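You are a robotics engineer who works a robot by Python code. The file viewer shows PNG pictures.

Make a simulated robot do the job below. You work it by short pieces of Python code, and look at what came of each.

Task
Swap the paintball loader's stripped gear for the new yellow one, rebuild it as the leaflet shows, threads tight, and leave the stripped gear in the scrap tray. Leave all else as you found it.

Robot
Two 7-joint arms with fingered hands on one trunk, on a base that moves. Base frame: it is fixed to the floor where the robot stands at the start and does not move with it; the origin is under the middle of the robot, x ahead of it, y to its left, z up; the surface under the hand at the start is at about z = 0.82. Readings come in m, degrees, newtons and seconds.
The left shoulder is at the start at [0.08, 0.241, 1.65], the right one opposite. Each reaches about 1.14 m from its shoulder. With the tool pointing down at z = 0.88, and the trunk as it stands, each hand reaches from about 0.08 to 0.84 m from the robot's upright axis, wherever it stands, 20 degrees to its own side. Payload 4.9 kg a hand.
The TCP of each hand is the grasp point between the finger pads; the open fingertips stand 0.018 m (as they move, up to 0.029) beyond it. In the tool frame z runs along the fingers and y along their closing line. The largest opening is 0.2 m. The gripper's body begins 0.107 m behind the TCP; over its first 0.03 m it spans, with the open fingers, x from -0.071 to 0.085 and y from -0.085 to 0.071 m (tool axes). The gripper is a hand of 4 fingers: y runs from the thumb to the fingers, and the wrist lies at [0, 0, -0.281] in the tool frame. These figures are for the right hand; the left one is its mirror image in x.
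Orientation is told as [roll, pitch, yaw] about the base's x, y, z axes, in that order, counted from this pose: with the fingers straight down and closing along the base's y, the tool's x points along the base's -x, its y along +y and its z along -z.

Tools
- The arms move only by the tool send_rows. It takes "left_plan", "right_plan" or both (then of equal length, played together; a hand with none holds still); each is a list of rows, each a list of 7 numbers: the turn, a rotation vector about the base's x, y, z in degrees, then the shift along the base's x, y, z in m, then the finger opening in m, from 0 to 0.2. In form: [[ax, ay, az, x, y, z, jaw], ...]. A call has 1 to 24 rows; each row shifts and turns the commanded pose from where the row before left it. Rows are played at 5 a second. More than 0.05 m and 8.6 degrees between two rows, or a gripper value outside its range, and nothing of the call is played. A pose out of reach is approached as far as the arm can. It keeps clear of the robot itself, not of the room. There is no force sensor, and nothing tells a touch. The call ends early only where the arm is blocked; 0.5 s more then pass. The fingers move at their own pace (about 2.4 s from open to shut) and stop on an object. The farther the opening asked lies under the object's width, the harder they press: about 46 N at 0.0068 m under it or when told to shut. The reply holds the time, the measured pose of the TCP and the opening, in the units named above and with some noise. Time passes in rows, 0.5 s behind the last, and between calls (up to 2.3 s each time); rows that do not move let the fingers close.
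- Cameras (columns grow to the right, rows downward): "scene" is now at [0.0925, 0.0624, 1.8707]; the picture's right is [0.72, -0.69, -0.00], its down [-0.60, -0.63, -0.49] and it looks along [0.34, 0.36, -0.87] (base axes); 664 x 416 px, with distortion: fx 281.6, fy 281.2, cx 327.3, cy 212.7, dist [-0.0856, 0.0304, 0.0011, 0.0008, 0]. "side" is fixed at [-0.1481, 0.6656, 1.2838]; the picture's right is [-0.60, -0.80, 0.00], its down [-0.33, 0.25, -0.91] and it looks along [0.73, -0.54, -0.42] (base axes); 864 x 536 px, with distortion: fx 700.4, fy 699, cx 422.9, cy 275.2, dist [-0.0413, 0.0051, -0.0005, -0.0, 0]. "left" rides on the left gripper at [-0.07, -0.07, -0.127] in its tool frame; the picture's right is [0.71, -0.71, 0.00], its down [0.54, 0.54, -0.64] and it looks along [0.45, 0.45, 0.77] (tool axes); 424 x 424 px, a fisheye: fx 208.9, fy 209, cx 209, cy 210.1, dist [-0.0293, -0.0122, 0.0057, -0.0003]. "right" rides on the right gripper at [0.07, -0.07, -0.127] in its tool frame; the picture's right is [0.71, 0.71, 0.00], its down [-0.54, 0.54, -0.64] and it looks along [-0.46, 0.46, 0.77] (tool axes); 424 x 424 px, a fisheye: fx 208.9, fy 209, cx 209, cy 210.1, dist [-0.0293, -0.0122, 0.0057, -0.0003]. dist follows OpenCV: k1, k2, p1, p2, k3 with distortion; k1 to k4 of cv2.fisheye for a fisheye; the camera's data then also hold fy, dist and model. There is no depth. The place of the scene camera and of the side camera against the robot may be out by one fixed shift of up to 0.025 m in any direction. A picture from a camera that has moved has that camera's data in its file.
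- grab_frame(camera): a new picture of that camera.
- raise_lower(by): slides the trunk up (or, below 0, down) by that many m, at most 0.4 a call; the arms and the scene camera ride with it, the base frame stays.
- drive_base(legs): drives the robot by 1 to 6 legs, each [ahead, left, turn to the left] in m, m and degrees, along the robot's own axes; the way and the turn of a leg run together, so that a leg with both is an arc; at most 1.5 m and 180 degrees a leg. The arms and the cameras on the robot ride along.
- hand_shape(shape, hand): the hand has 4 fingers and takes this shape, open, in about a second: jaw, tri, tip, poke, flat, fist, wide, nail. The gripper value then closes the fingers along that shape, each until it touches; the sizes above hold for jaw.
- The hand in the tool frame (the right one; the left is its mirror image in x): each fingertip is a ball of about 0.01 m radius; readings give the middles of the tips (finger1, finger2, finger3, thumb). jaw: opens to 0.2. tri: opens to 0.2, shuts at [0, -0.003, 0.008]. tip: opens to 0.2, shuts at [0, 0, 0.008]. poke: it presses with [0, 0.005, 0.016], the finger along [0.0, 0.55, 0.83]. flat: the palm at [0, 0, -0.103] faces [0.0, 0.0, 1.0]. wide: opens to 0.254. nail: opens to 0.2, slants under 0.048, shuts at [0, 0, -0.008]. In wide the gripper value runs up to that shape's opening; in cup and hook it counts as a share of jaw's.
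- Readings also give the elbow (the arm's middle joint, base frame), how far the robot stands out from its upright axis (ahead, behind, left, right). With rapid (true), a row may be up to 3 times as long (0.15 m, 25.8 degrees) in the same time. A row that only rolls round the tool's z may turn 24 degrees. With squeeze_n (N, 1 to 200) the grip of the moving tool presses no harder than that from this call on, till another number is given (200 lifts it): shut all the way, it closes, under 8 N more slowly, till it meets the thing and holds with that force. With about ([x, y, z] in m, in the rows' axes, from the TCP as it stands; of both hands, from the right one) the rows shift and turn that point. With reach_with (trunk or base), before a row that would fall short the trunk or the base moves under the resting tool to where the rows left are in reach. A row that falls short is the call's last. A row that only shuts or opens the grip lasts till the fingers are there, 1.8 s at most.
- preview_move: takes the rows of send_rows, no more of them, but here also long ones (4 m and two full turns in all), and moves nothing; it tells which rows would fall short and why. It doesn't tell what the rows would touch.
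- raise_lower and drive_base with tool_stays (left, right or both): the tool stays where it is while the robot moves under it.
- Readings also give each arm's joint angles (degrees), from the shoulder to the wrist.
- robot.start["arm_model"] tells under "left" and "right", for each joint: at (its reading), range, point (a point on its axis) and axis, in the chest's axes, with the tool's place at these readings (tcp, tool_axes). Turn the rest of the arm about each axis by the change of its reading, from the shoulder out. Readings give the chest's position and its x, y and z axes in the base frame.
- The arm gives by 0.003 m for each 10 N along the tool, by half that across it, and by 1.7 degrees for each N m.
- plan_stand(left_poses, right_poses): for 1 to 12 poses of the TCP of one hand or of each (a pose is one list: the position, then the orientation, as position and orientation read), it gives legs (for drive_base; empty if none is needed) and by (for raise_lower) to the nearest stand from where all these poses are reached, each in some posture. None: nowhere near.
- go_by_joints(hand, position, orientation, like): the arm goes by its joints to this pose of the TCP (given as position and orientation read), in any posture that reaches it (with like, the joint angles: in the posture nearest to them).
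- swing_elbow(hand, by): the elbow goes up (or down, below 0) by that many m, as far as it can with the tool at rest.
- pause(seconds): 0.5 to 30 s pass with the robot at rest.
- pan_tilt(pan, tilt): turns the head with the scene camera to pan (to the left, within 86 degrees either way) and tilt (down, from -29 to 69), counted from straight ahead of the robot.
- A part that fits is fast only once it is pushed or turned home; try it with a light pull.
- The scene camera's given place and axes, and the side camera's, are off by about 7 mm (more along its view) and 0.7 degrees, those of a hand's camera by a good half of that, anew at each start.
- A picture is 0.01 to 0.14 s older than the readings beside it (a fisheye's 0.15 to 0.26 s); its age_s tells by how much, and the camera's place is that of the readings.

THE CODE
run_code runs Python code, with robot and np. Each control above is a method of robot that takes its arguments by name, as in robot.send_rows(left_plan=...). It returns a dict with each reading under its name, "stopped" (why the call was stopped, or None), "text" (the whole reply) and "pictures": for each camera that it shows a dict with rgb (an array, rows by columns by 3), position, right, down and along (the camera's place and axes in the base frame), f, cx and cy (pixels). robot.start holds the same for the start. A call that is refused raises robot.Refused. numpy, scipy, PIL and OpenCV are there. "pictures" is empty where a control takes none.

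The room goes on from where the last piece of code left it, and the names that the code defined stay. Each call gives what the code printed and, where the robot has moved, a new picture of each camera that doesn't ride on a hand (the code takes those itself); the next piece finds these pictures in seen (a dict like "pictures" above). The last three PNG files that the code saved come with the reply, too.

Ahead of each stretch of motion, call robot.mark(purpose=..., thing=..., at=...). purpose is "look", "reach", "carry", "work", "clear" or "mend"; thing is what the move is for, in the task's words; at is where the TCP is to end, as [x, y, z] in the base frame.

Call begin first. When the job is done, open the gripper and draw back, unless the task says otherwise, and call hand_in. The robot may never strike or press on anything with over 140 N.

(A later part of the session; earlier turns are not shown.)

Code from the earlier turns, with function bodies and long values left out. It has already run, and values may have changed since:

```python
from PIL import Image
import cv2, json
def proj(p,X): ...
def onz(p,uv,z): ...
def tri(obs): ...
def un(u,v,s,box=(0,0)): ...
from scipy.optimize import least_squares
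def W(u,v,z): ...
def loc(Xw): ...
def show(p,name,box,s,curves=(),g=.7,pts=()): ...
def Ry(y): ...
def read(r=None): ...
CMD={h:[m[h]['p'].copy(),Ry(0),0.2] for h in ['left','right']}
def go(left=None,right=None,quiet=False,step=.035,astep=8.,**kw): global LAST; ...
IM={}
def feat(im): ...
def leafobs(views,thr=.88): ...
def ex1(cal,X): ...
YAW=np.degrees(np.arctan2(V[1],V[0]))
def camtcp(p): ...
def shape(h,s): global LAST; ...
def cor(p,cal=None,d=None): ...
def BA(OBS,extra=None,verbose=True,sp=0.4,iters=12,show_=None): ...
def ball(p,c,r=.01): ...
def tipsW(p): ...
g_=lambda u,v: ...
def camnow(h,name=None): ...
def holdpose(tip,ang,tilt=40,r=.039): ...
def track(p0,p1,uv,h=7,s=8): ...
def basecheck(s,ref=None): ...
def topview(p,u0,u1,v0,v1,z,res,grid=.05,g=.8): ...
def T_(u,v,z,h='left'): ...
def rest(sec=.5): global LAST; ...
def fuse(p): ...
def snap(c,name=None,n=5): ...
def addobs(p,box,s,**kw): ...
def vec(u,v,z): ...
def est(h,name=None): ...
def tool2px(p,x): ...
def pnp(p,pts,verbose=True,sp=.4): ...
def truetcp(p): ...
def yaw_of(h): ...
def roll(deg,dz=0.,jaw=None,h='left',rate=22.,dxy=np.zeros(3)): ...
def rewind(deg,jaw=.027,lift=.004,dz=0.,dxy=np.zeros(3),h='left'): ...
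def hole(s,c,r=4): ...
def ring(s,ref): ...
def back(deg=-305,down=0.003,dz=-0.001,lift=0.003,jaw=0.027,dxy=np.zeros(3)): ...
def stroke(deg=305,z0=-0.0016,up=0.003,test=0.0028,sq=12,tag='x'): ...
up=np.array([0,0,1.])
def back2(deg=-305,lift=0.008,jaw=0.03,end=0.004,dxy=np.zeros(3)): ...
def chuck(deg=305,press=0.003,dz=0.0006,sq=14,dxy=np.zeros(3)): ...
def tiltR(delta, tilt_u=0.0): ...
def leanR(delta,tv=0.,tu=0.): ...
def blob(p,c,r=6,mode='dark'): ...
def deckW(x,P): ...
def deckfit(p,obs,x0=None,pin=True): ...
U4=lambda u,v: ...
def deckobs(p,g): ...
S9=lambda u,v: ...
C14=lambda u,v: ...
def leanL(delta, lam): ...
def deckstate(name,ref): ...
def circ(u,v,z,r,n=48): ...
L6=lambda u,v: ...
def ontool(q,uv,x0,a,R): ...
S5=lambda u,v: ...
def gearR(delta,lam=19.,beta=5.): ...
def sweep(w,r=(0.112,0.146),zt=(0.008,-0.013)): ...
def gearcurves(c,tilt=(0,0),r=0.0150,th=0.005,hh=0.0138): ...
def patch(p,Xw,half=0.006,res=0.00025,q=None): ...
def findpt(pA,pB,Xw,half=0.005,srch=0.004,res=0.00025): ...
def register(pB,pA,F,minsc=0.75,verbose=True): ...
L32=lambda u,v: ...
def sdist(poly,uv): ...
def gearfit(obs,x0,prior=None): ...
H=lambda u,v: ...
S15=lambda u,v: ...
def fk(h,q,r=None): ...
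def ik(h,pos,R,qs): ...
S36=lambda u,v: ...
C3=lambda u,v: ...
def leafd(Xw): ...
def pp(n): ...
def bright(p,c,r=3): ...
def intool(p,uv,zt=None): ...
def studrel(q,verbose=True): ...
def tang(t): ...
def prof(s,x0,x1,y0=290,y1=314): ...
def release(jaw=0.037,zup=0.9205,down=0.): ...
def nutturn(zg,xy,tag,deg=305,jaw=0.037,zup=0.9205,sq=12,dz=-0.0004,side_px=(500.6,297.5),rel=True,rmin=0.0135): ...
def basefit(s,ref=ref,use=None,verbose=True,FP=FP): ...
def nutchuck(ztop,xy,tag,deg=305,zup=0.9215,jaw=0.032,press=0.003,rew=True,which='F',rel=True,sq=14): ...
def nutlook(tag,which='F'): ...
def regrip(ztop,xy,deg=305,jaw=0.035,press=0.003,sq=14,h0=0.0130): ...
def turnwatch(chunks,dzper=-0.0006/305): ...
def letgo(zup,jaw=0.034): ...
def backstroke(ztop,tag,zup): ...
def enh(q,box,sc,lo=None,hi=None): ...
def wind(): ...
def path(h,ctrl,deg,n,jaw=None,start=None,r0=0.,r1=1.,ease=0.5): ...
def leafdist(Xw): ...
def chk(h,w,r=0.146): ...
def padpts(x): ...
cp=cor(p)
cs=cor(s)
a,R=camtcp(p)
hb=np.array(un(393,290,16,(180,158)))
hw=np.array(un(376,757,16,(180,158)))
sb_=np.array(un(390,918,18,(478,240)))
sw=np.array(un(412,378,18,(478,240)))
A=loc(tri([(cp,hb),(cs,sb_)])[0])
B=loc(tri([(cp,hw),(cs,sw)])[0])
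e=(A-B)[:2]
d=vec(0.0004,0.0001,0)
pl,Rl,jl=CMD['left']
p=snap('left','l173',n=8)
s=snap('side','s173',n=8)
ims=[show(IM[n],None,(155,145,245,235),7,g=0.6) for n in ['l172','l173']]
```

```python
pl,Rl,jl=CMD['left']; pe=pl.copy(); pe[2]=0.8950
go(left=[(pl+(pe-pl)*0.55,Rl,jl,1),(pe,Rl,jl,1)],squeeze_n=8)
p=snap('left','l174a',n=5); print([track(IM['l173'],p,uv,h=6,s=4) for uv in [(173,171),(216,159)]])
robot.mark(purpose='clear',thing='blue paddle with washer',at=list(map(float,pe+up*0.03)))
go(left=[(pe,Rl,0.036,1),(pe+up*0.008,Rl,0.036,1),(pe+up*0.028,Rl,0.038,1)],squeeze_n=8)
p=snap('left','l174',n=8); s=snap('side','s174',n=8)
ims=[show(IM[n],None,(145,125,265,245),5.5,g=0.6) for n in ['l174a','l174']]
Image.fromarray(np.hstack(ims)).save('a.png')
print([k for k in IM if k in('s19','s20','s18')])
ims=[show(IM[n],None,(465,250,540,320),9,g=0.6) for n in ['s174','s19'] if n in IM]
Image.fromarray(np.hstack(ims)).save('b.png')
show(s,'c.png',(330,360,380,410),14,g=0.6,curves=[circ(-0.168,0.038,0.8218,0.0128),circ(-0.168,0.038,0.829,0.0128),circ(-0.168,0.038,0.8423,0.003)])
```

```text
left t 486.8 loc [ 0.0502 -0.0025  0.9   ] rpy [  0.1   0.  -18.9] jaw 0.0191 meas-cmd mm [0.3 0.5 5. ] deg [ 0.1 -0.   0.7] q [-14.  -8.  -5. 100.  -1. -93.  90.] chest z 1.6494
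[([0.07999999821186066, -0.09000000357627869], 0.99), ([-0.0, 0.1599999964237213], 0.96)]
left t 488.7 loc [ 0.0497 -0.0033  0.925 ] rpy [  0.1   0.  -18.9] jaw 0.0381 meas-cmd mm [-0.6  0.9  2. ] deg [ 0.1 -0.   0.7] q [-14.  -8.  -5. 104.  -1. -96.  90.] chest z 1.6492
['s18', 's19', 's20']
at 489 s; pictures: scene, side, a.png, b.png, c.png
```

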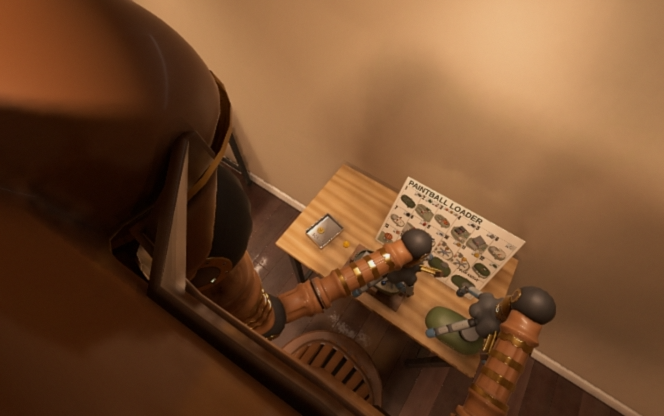

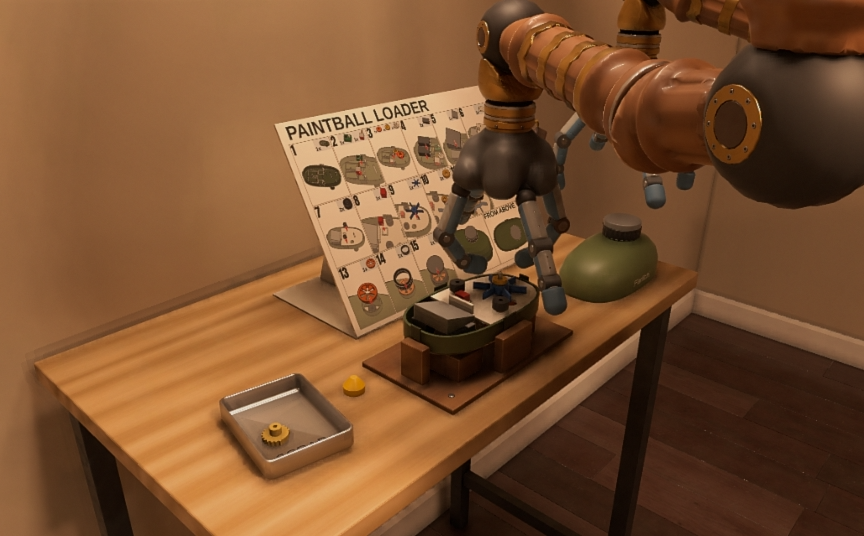

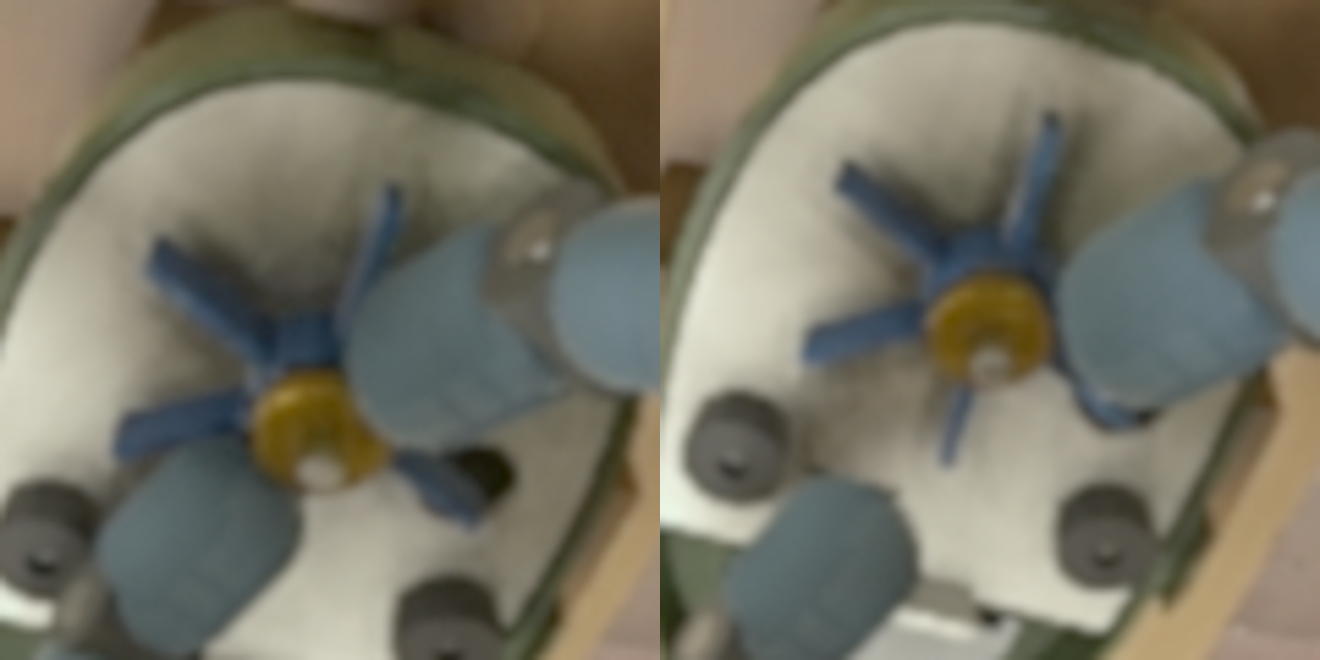

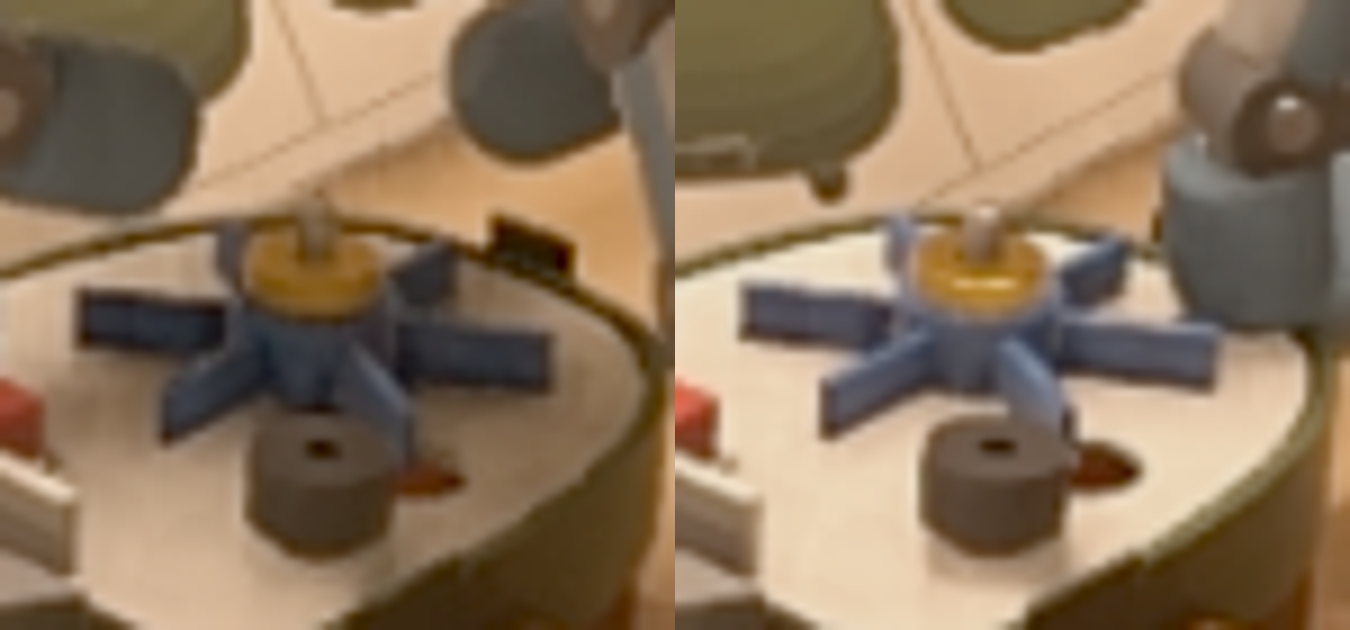

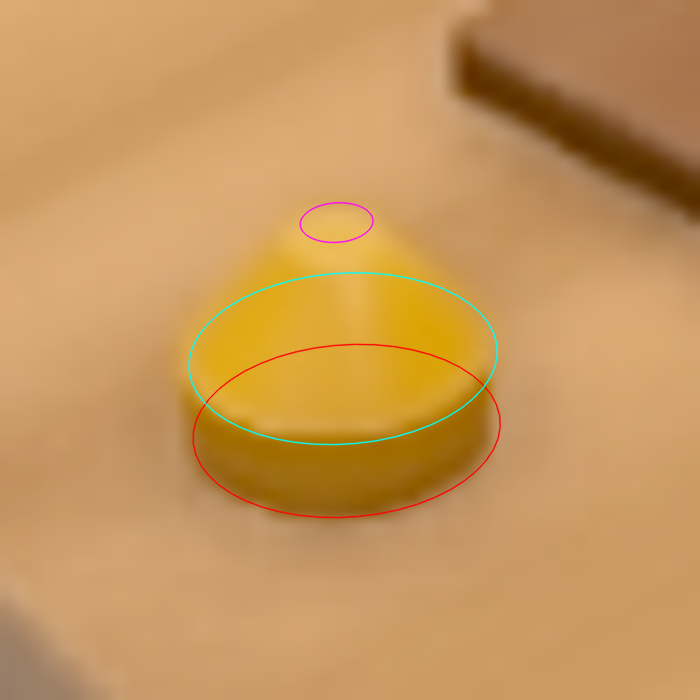

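```python
robot.mark(purpose='reach',thing='yellow cone cap',at=list(map(float,W(-0.1683,0.0384,0.8265))))
w=path('left',[W(0.048,-0.01,0.975),W(-0.16,-0.02,0.99),W(-0.1683,0.0384,0.96),W(-0.1683,0.0384,0.862)],50,13,jaw=0.040,r0=0.1,r1=0.8,ease=0.6)
rows=chk('left',w); print([loc(a[0]).round(3).tolist() for a in w])
sweep(w[-4:],r=(0.146,),zt=(-0.012,))
if min(min(leafdist(a[0]+a[1]@np.array([sg*0.146,0,-0.012])) for sg in(1,-1)) for a in w)>0.04:
    go(left=w,squeeze_n=10)
    p=snap('left','l175',n=8); s=snap('side','s175',n=6)
    show(p,'a.png',(140,110,280,250),6,g=0.6,curves=[circ(-0.1683,0.0384,0.830,0.0128),circ(-0.1683,0.0384,0.8423,0.003)])
    show(s,'b.png',(220,250,500,480),3.5,g=0.6)
```

```text
rows 13 max step 0.031 deg 5.5
leaf clearance [np.float64(0.05), np.float64(0.053), np.float64(0.054), np.float64(0.054), np.float64(0.052), np.float64(0.048), np.float64(0.045), np.float64(0.063), np.float64(0.087), np.float64(0.098), np.float64(0.084), np.float64(0.075), np.float64(0.069)]
[[0.046, -0.005, 0.935], [0.032, -0.006, 0.946], [0.011, -0.007, 0.956], [-0.015, -0.007, 0.963], [-0.044, -0.006, 0.967], [-0.075, -0.002, 0.968], [-0.105, 0.004, 0.965], [-0.133, 0.012, 0.956], [-0.154, 0.022, 0.938], [-0.164, 0.031, 0.915], [-0.167, 0.036, 0.893], [-0.168, 0.038, 0.875], [-0.168, 0.038, 0.862]]
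[-0.164  0.031  0.915] [[-0.119, -0.108, 0.927], [-0.209, 0.17, 0.927]]
[-0.167  0.036  0.893] [[-0.118, -0.101, 0.905], [-0.217, 0.173, 0.905]]
[-0.168  0.038  0.875] [[-0.118, -0.099, 0.887], [-0.218, 0.175, 0.887]]
[-0.168  0.038  0.862] [[-0.118, -0.099, 0.874], [-0.218, 0.176, 0.874]]
left t 491.8 loc [-0.1687  0.0377  0.8641] rpy [-0.1  0.2 30.9] jaw 0.0397 meas-cmd mm [-0.8  0.3  2.1] deg [-0.2  0.1  0.5] q [  1.  -9.  11.  96.   2. -88. 109.] chest z 1.6484
at 492 s; pictures: scene, side, a.png, b.png
```

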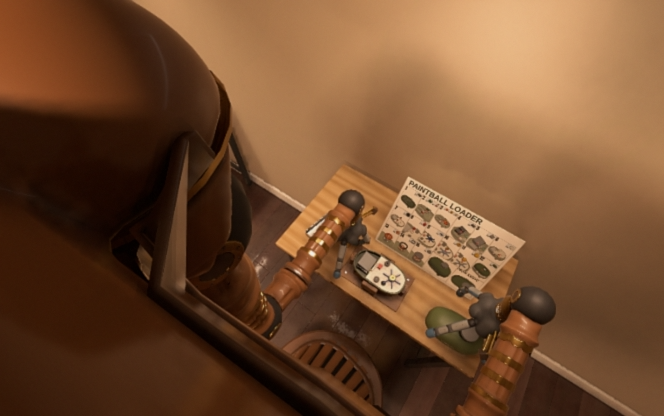

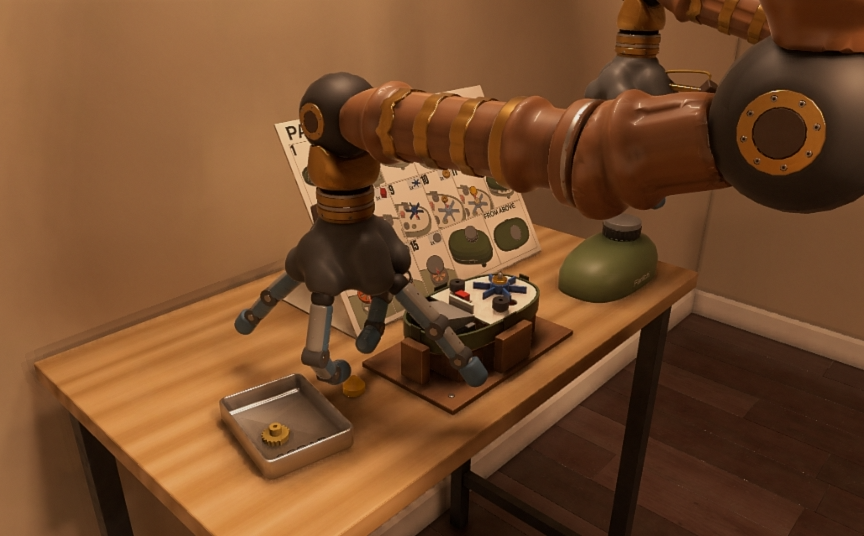

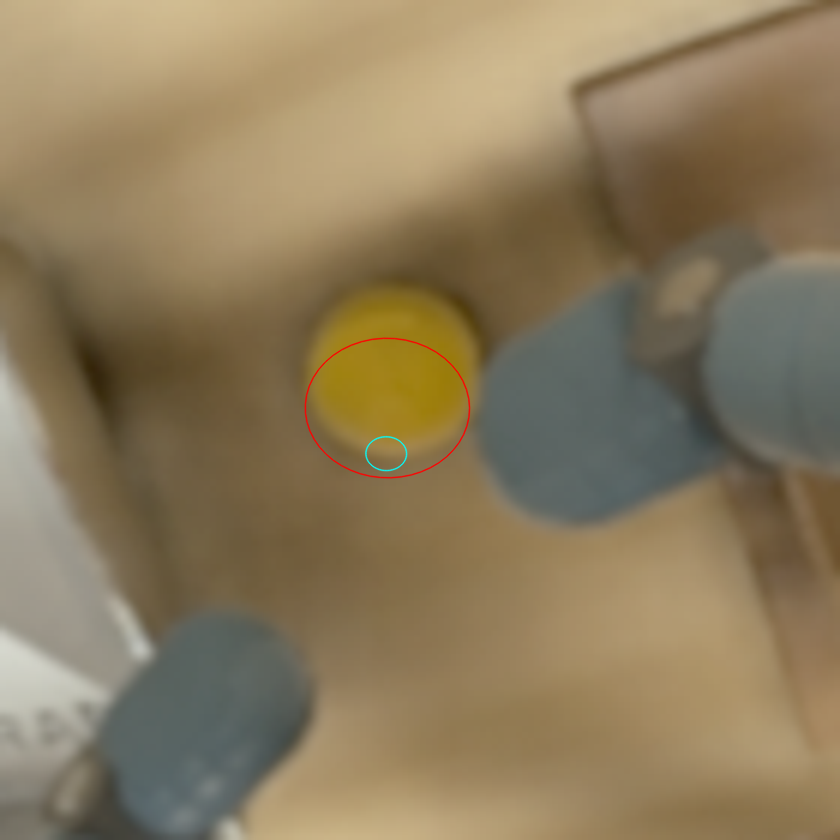

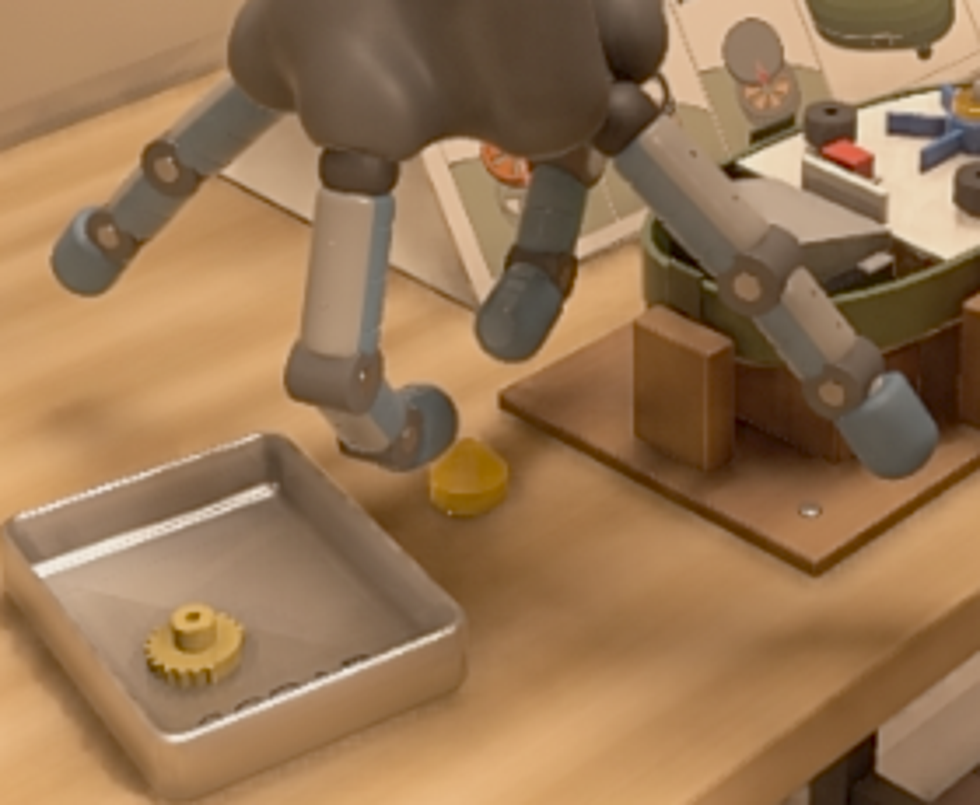

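```python
p=IM['l175']; s=IM['s175']; print('tcp',loc(camtcp(p)[0]))
def conecurves(u,v,z0): return [circ(u,v,z0,0.0128),circ(u,v,z0+0.008,0.0128),circ(u,v,z0+0.0205,0.0035)]
def ymask(q,box,sc=6):
    im=np.array(Image.fromarray(q['rgb']).crop(box).resize(((box[2]-box[0])*sc,(box[3]-box[1])*sc),Image.BICUBIC)).astype(float); return im[...,2]/(im[...,0]+im[...,1]+8)
def conefit(q,box,x0,thr=None,free=(0,1),sc=6):
    f=ymask(q,box,sc); lo=np.percentile(f,3); hi=np.median(f); m=np.clip((hi-f)/(hi-lo),0,1); m=np.clip((m-0.35)/0.3,0,1); cq=cor(q)
    def ren(x):
        P=np.vstack(conecurves(*x)); uv=(proj(cq,P)-box[:2]+.5)*sc-.5; h=cv2.convexHull((uv*16).astype(np.int32)); im=np.zeros(m.shape,np.uint8); cv2.fillConvexPoly(im,h,255,cv2.LINE_AA,4); return cv2.GaussianBlur(im.astype(float)/255,(0,0),2)
    def g(d):
        x=np.array(x0,float); x[list(free)]+=d*1e-3; return (ren(x)-m).ravel()
    r=least_squares(g,np.zeros(len(free)),diff_step=None,jac=lambda d:np.stack([(g(d+e*0.2)-g(d-e*0.2))/0.4 for e in np.eye(len(free))],1)); x=np.array(x0,float); x[list(free)]+=r.x*1e-3; return x,np.sqrt(np.mean(r.fun**2))
xh,e1=conefit(p,(180,145,230,200),(-0.166,0.041,0.8218)); xs,e2=conefit(IM['s174'],(334,366,374,404),(-0.168,0.038,0.8218)); print(xh.round(4),e1,xs.round(4),e2)
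print('l19',conefit(IM['l19'],(180,140,230,195),(-0.167,0.039,0.8218)),loc(camtcp(IM['l19'])[0]))
show(p,'a.png',(180,145,230,200),14,g=0.6,curves=conecurves(*xh))
for c in [(260,437),(465,625)]: print('tray',loc(onz(cor(s),np.array(un(*c,3.5,(220,250))),0.845)))
print('tray foot',loc(onz(cor(s),np.array(un(465,680,3.5,(220,250))),0.8218)))
```

```text
tcp [-0.1682  0.0366  0.8636]
[-0.1641  0.0435  0.8218] 0.11644186803784308 [-0.1685  0.0382  0.8218] 0.1968868092187626
l19 (array([-0.1654,  0.039 ,  0.8218]), np.float64(0.12529620813491413)) [-0.1667  0.038   0.8812]
tray [-0.2166  0.0863  0.845 ]
tray [-0.2377 -0.0383  0.845 ]
tray foot [-0.2357 -0.0347  0.8218]
at 492 s; pictures: a.png
```

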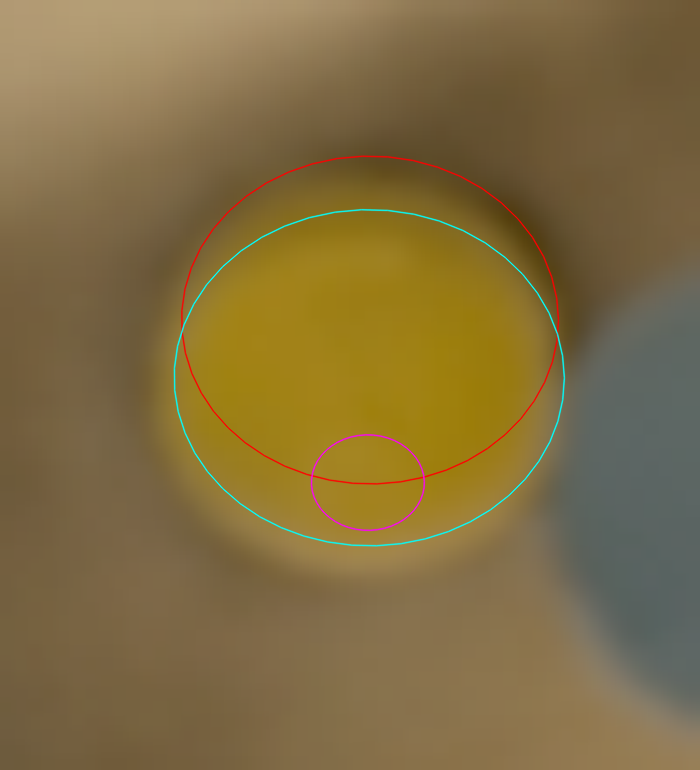

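```python
pl,Rl,jl=CMD['left']; tc=np.array([-0.1684,0.0371]); xy=loc(pl)[:2]+(np.array([-0.1662,0.0408])-tc)*0.9; print(xy)
pg=W(xy[0],xy[1],0.8272)
go(left=[(pg+up*0.024,Ry(YAW+26),0.036,1),(pg+up*0.012,Ry(YAW+31),0.034,1),(pg+up*0.004,Ry(YAW+31),0.034,1),(pg,Ry(YAW+31),0.034,1)],squeeze_n=10)
print(read()['left']['tips'].round(4).tolist())
p=snap('left','l176',n=8); s=snap('side','s176',n=6); print(loc(camtcp(p)[0]))
a,R=camtcp(p); la=loc(a)
show(p,'a.png',(160,150,250,240),9,g=0.6,curves=conecurves(la[0],la[1],0.8218))
show(s,'b.png',(270,300,440,450),5.5,g=0.6)
print(track(IM['s175'],s,(352,430),h=6,s=4),track(IM['s175'],s,(268,470),h=6,s=4))
```

```text
[-0.1663  0.0417]
left t 493.1 loc [-0.1678  0.0422  0.8308] rpy [ 0.2 -0.  41.9] jaw 0.0329 meas-cmd mm [0.2 1.5 3.6] deg [0.1 0.1 0.5] q [  2.  -7.  10.  91.   1. -83. 120.] chest z 1.6484
[[-0.1376, -0.0001, -0.0061], [-0.0006, 0.0251, -0.0082], [0.142, -0.0004, -0.0102], [0.0002, -0.0263, -0.0083]]
[-0.1675  0.0406  0.8305]
([-0.41999998688697815, 0.3100000023841858], 0.97) ([-0.8399999737739563, 0.1899999976158142], 0.99)
at 493 s; pictures: scene, side, a.png, b.png
```

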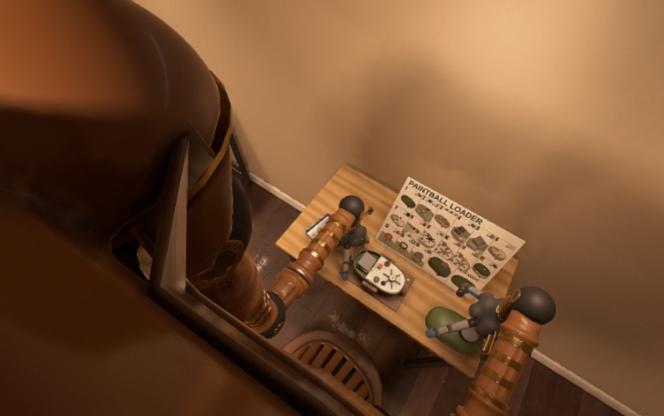

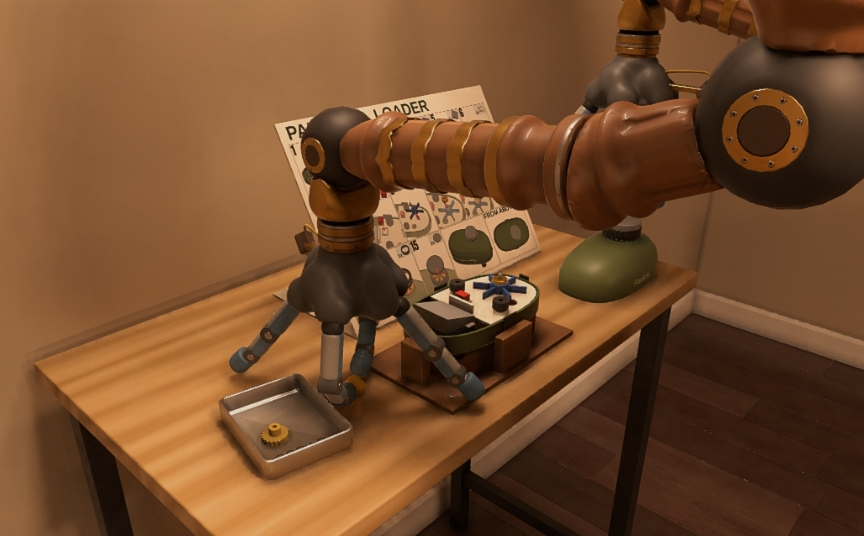

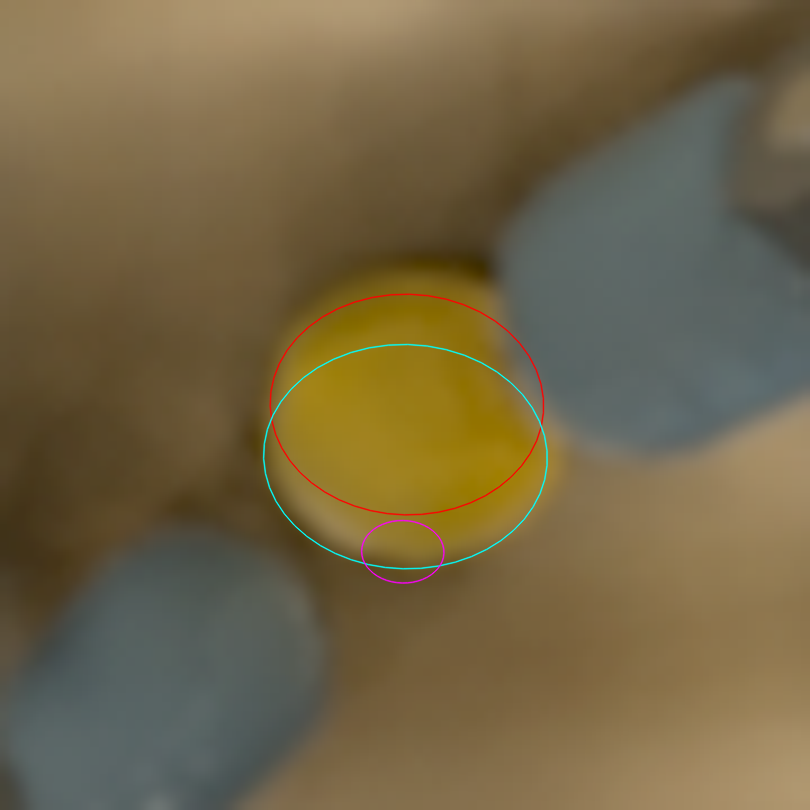

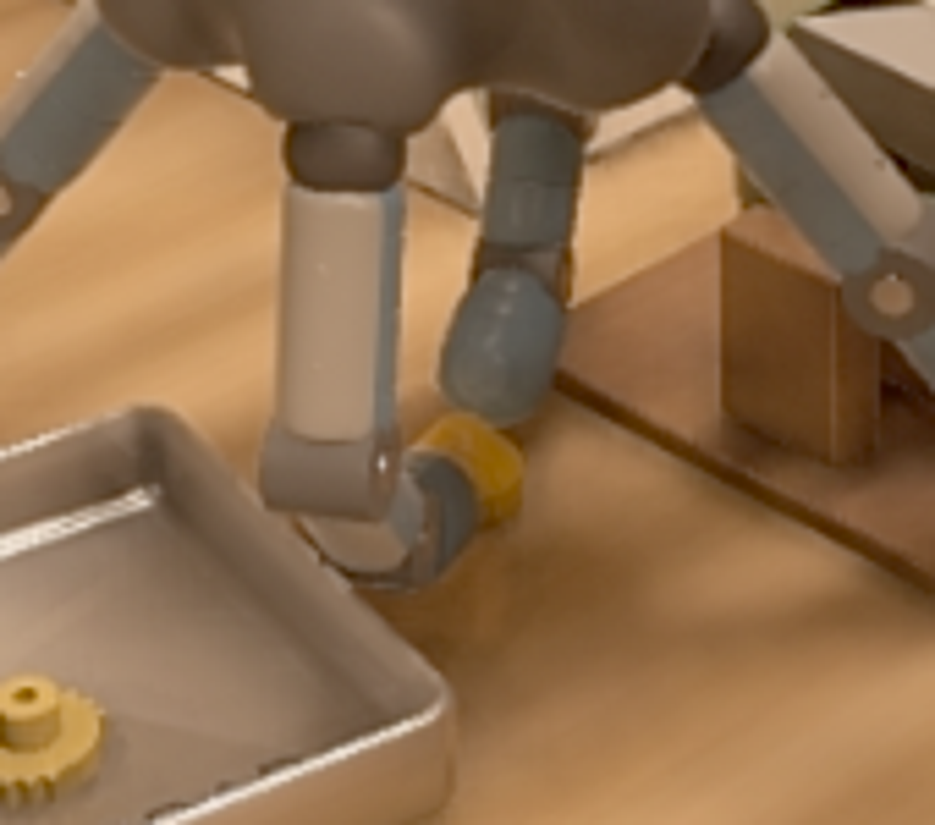

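```python
p=IM['l176']; s=IM['s176']; a,R=camtcp(p); T=tipsW(p)
def ballc(c,r,cam):
    d=c-cam['position']; d/=np.linalg.norm(d); e1=np.cross(d,[0,0,1]); e1/=np.linalg.norm(e1); e2=np.cross(d,e1)
    return np.array([c+r*(np.cos(t_)*e1+np.sin(t_)*e2) for t_ in np.linspace(0,2*np.pi,40)])
show(s,'a.png',(325,350,385,420),13,g=0.6,curves=[ballc(T[1],0.0115,cor(s)),ballc(T[3],0.0115,cor(s)),ballc(T[0],0.0115,cor(s))]+conecurves(-0.1683,0.0384,0.8218))
show(s,'b.png',(440,350,500,420),13,g=0.6,curves=[ballc(T[2],0.0115,cor(s))])
p2=IM['l169']; T2=tipsW(p2); s2=IM['s169']
show(s2,'c.png',(125,325,195,390),12,g=0.6,curves=[ballc(T2[1],0.0115,cor(s2)),ballc(T2[3],0.0115,cor(s2))])
```

```text
at 493 s; pictures: a.png, b.png, c.png
```

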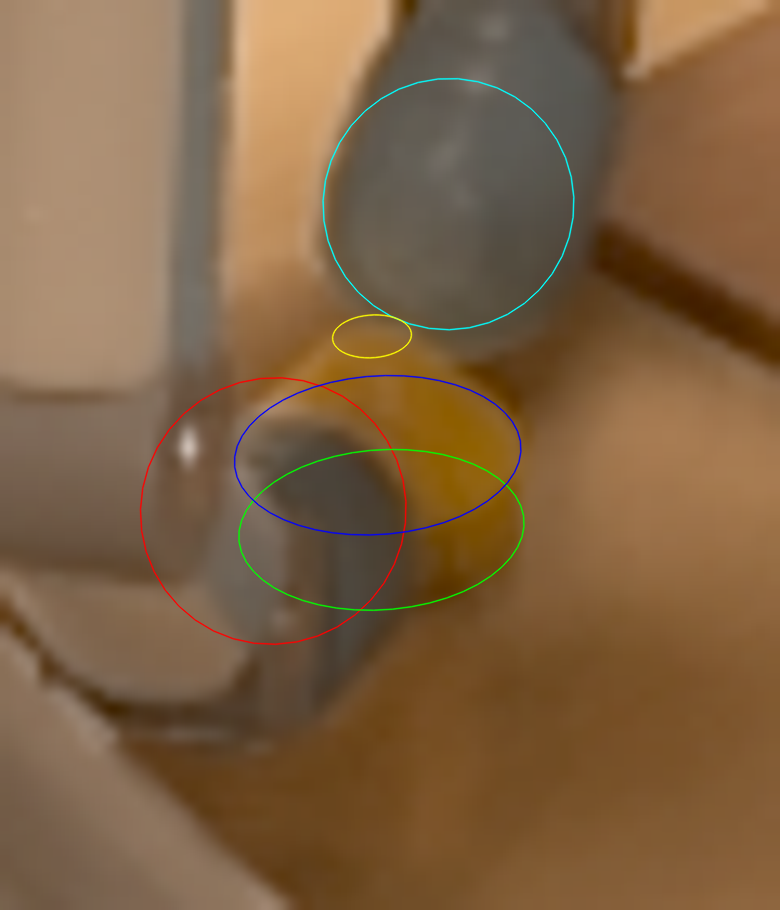

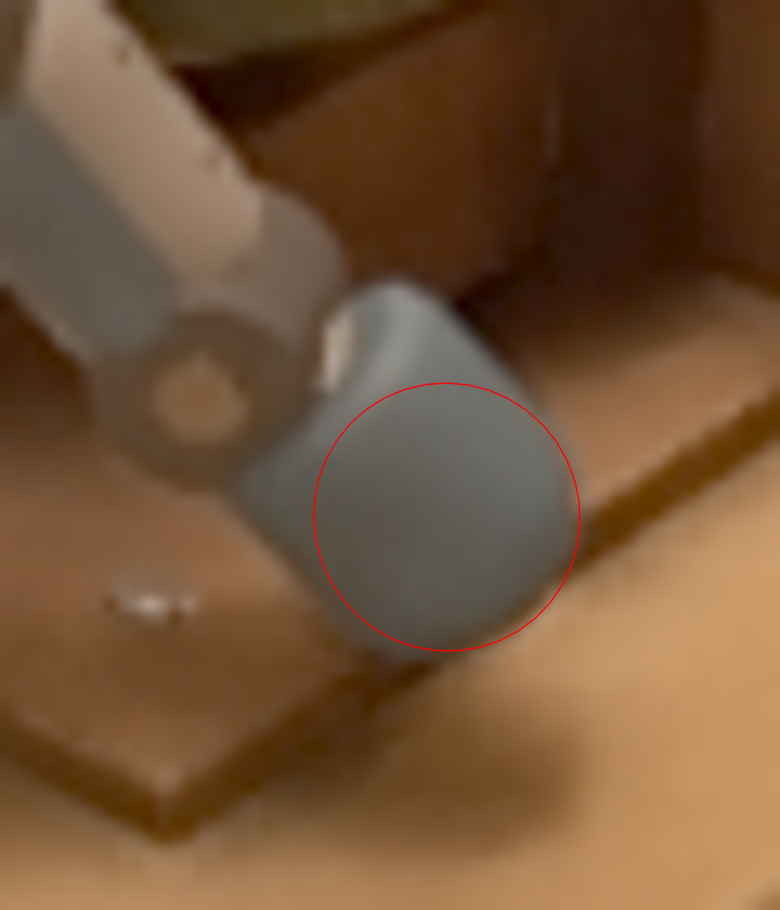

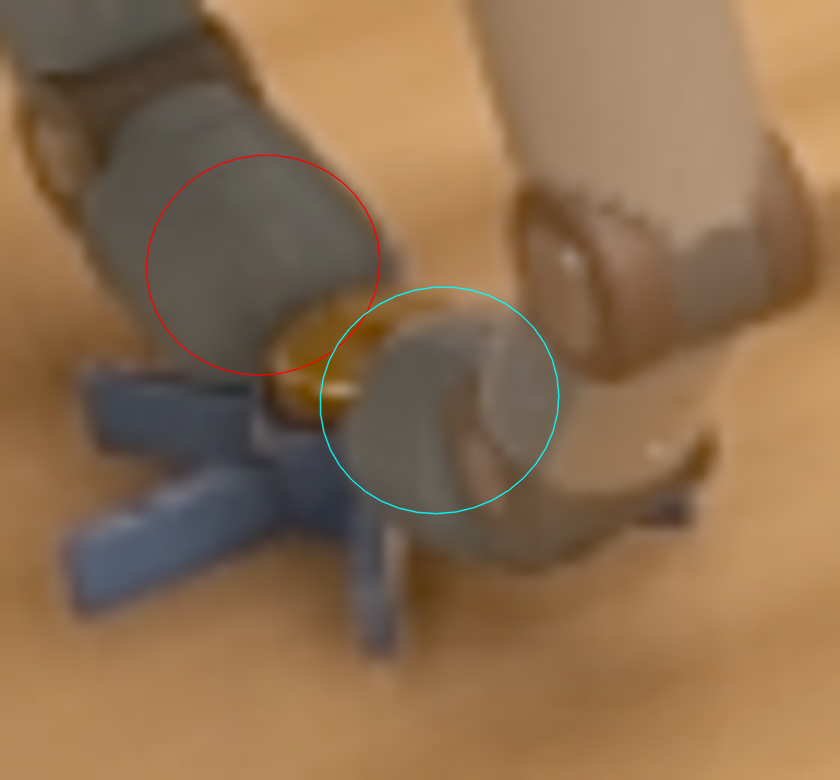

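```python
pl,Rl,jl=CMD['left']; pg=pl+vec(0.0009,0.0013,-0.0014)
go(left=[(pg,Rl,0.028,1),(pg,Rl,0.010,1)],squeeze_n=10); print(read()['left']['tips'].round(4).tolist())
p0_=snap('left','l177a',n=6)
robot.mark(purpose='carry',thing='yellow cone cap',at=list(map(float,W(0.0505,-0.0025,0.913))))
go(left=[(pg+up*0.006,Rl,0.010,1),(pg+up*0.014,Rl,0.010,1),(pg+up*0.028,Rl,0.010,1)],squeeze_n=10); print(read()['left']['tips'].round(4).tolist())
p=snap('left','l177',n=8); s=snap('side','s177',n=8)
ims=[show(IM[n],None,(165,155,245,235),8,g=0.6) for n in ['l177a','l177']]
Image.fromarray(np.hstack(ims)).save('a.png')
show(s,'b.png',(305,315,400,410),9,g=0.6)
```

```text
left t 494.3 loc [-0.1671  0.0439  0.8297] rpy [ 0.1  0.7 41.8] jaw 0.0232 meas-cmd mm [0.5 1.8 3.9] deg [-0.4  0.6  0.4] q [  2.  -7.  10.  90.   2. -84. 120.] chest z 1.6485
[[-0.1282, -0.0003, -0.0007], [-0.0005, 0.0165, -0.0112], [0.1354, 0.0008, -0.0039], [-0.0004, -0.018, -0.0111]]
left t 495.4 loc [-0.166   0.0435  0.8573] rpy [ 0.2  0.  41.8] jaw 0.0162 meas-cmd mm [0.3 0.7 3.5] deg [0.1 0.1 0.4] q [  2.  -8.  10.  95.   1. -87. 120.] chest z 1.6484
[[-0.1429, -0.0001, -0.0117], [0.0001, 0.0157, -0.0097], [0.1456, -0.0008, -0.0122], [0.0001, -0.0171, -0.0091]]
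at 495 s; pictures: scene, side, a.png, b.png
```

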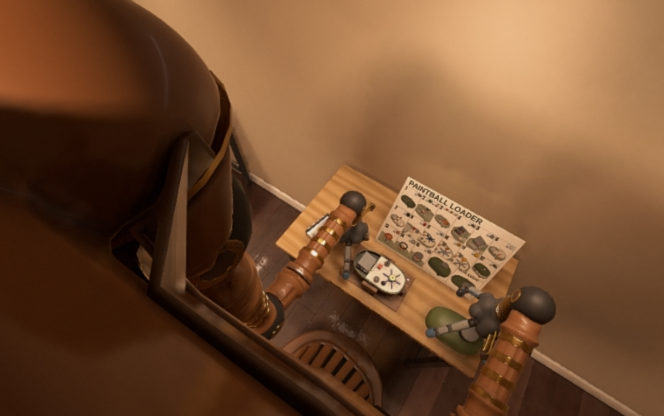

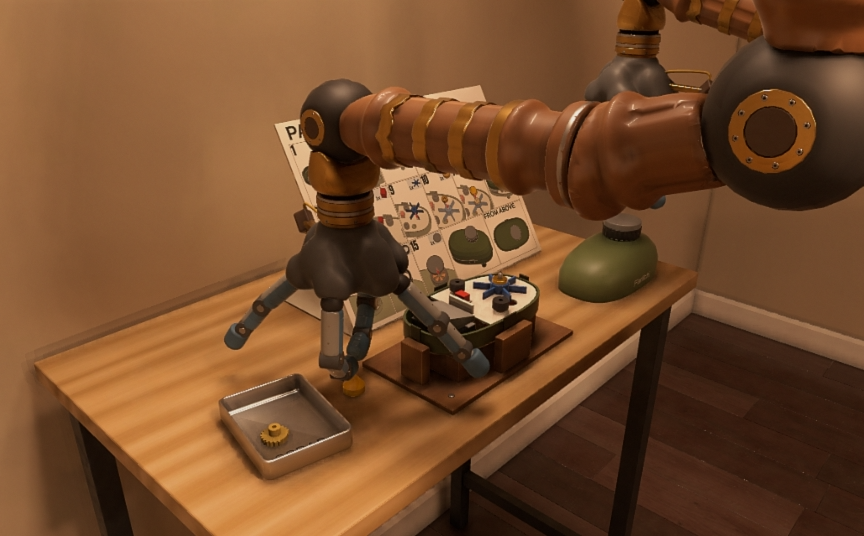

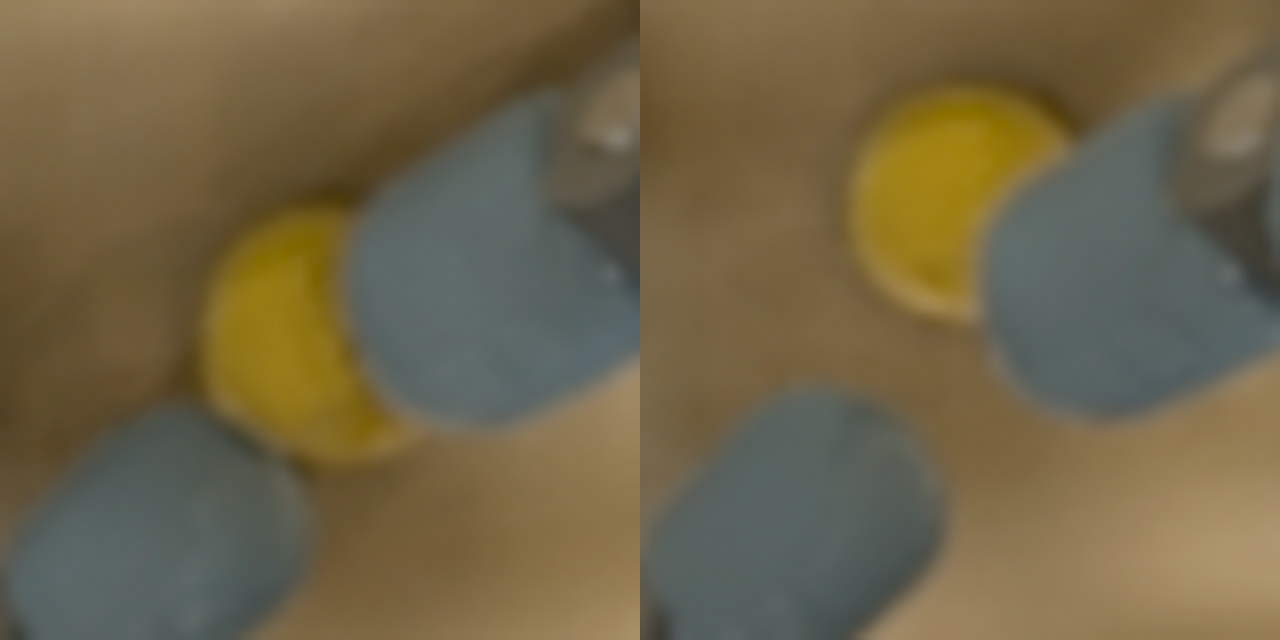

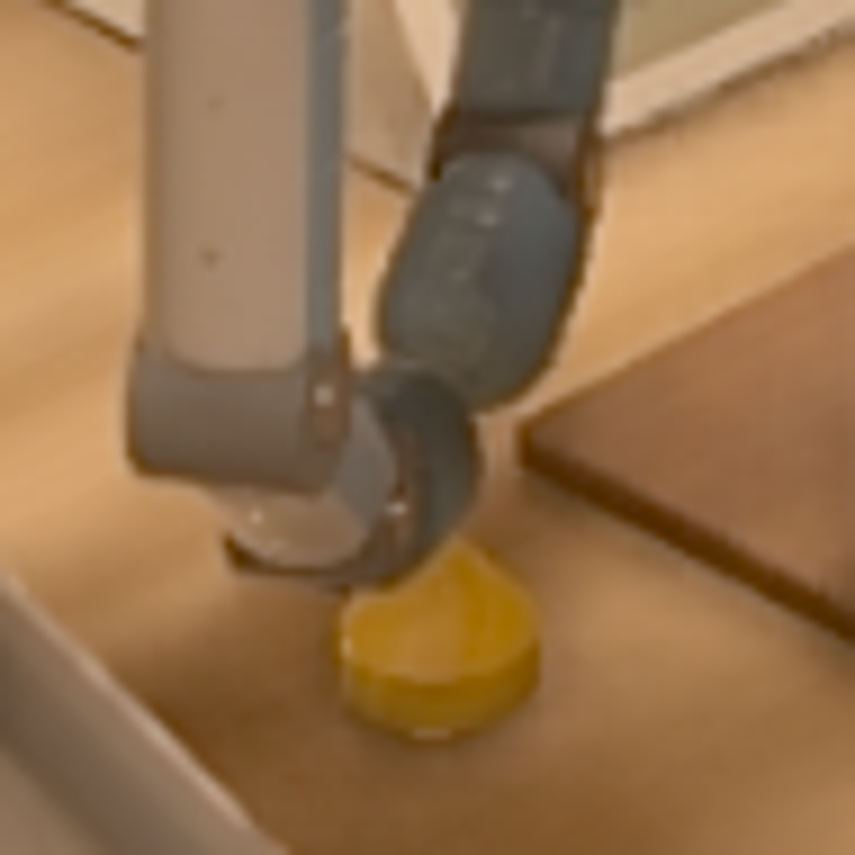

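```python
p=IM['l177']; s=IM['s177']; a,R=camtcp(p); la=loc(a); print(la,loc(CMD['left'][0]))
show(p,'a.png',(180,155,230,205),14,g=0.6,curves=conecurves(la[0],la[1],0.8218))
show(s,'b.png',(332,365,376,405),16,g=0.6,curves=conecurves(-0.1683,0.0384,0.8218))
print('plate corner',loc(onz(cor(s),np.array(un(520,428,9,(305,315))),0.826)),loc(onz(cor(s),np.array(un(523,462,9,(305,315))),0.8218)))
```

```text
[-0.1657  0.0422  0.8566] [-0.1654  0.043   0.8538]
plate corner [-0.124   0.0719  0.826 ] [-0.1252  0.0702  0.8218]
at 495 s; pictures: a.png, b.png
```

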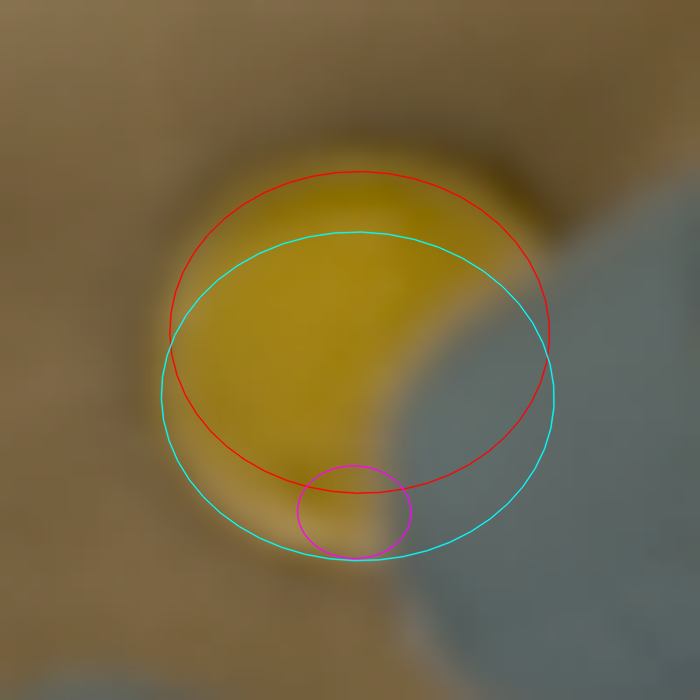

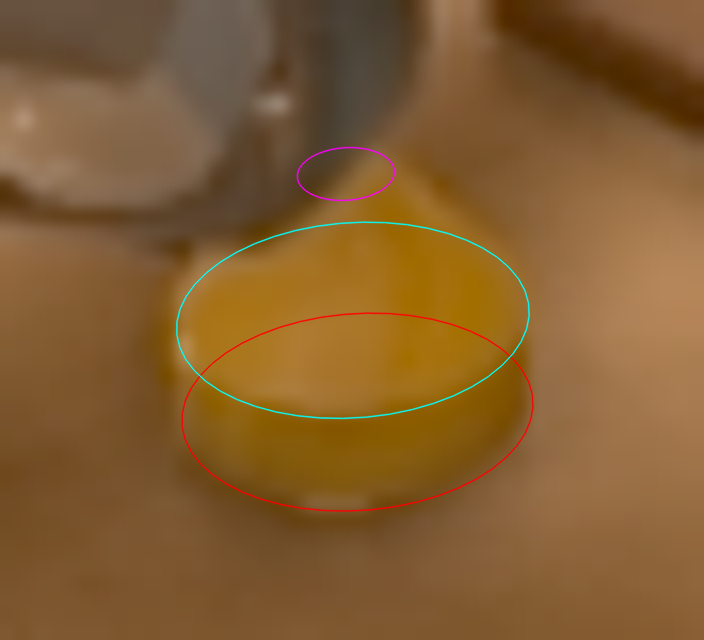

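```python
robot.mark(purpose='mend',thing='yellow cone cap',at=list(map(float,W(-0.1657,0.0425,0.8255))))
pl,Rl,jl=CMD['left']; pg=W(-0.1648,0.0426,0.8203)
go(left=[(pg+up*0.026,Rl,0.031,1),(pg+up*0.016,Rl,0.031,1),(pg+up*0.006,Rl,0.031,1),(pg,Rl,0.031,1)],squeeze_n=7); print(read()['left']['tips'].round(4).tolist())
go(left=[(pg,Rl,0.012,1)],squeeze_n=7); print(read()['left']['tips'].round(4).tolist())
p0_=snap('left','l178a',n=6); s0_=snap('side','s178a',n=6)
robot.mark(purpose='carry',thing='yellow cone cap',at=list(map(float,W(0.0505,-0.0025,0.909))))
go(left=[(pg+up*0.005,Rl,0.012,1),(pg+up*0.012,Rl,0.012,1),(pg+up*0.020,Rl,0.012,1)],squeeze_n=7); print(read()['left']['tips'].round(4).tolist())
p=snap('left','l178',n=8); s=snap('side','s178',n=8)
ims=[show(IM[n],None,(165,155,245,235),8,g=0.6) for n in ['l178a','l178']]
Image.fromarray(np.hstack(ims)).save('a.png')
ims=[show(IM[n],None,(305,325,395,415),8,g=0.6) for n in ['s178a','s178']]
Image.fromarray(np.hstack(ims)).save('b.png')
```

```text
left t 496.7 loc [-0.1639  0.0427  0.8233] rpy [ 0.2  0.  42. ] jaw 0.0310 meas-cmd mm [ 0.2 -0.9  3. ] deg [0.1 0.1 0.6] q [  2.  -7.   9.  89.   1. -82. 120.] chest z 1.6485
[[-0.1457, 0.0001, -0.0125], [-0.0004, 0.0246, -0.0077], [0.1455, -0.0001, -0.0136], [-0.0006, -0.0259, -0.0073]]
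left t 498.0 loc [-0.1658  0.0425  0.8245] rpy [ 0.1  0.2 41.8] jaw 0.0219 meas-cmd mm [-0.3  1.   4.2] deg [-0.1  0.2  0.4] q [  2.  -7.  10.  89.   1. -83. 120.] chest z 1.6494
[[-0.135, 0.0007, -0.0044], [0.0003, 0.0202, -0.0092], [0.1415, 0.0009, -0.0103], [0.0003, -0.0198, -0.0072]]
left t 499.2 loc [-0.1656  0.0413  0.8431] rpy [ 0.1  0.  41.7] jaw 0.0217 meas-cmd mm [-1.5  0.6  2.8] deg [0.1 0.1 0.3] q [  2.  -8.   9.  93.   1. -85. 120.] chest z 1.6491
[[-0.1147, -0.0006, 0.0057], [0.0003, 0.0202, -0.0092], [0.1205, -0.0008, 0.0038], [0.0003, -0.0198, -0.0072]]
at 499 s; pictures: scene, side, a.png, b.png
```

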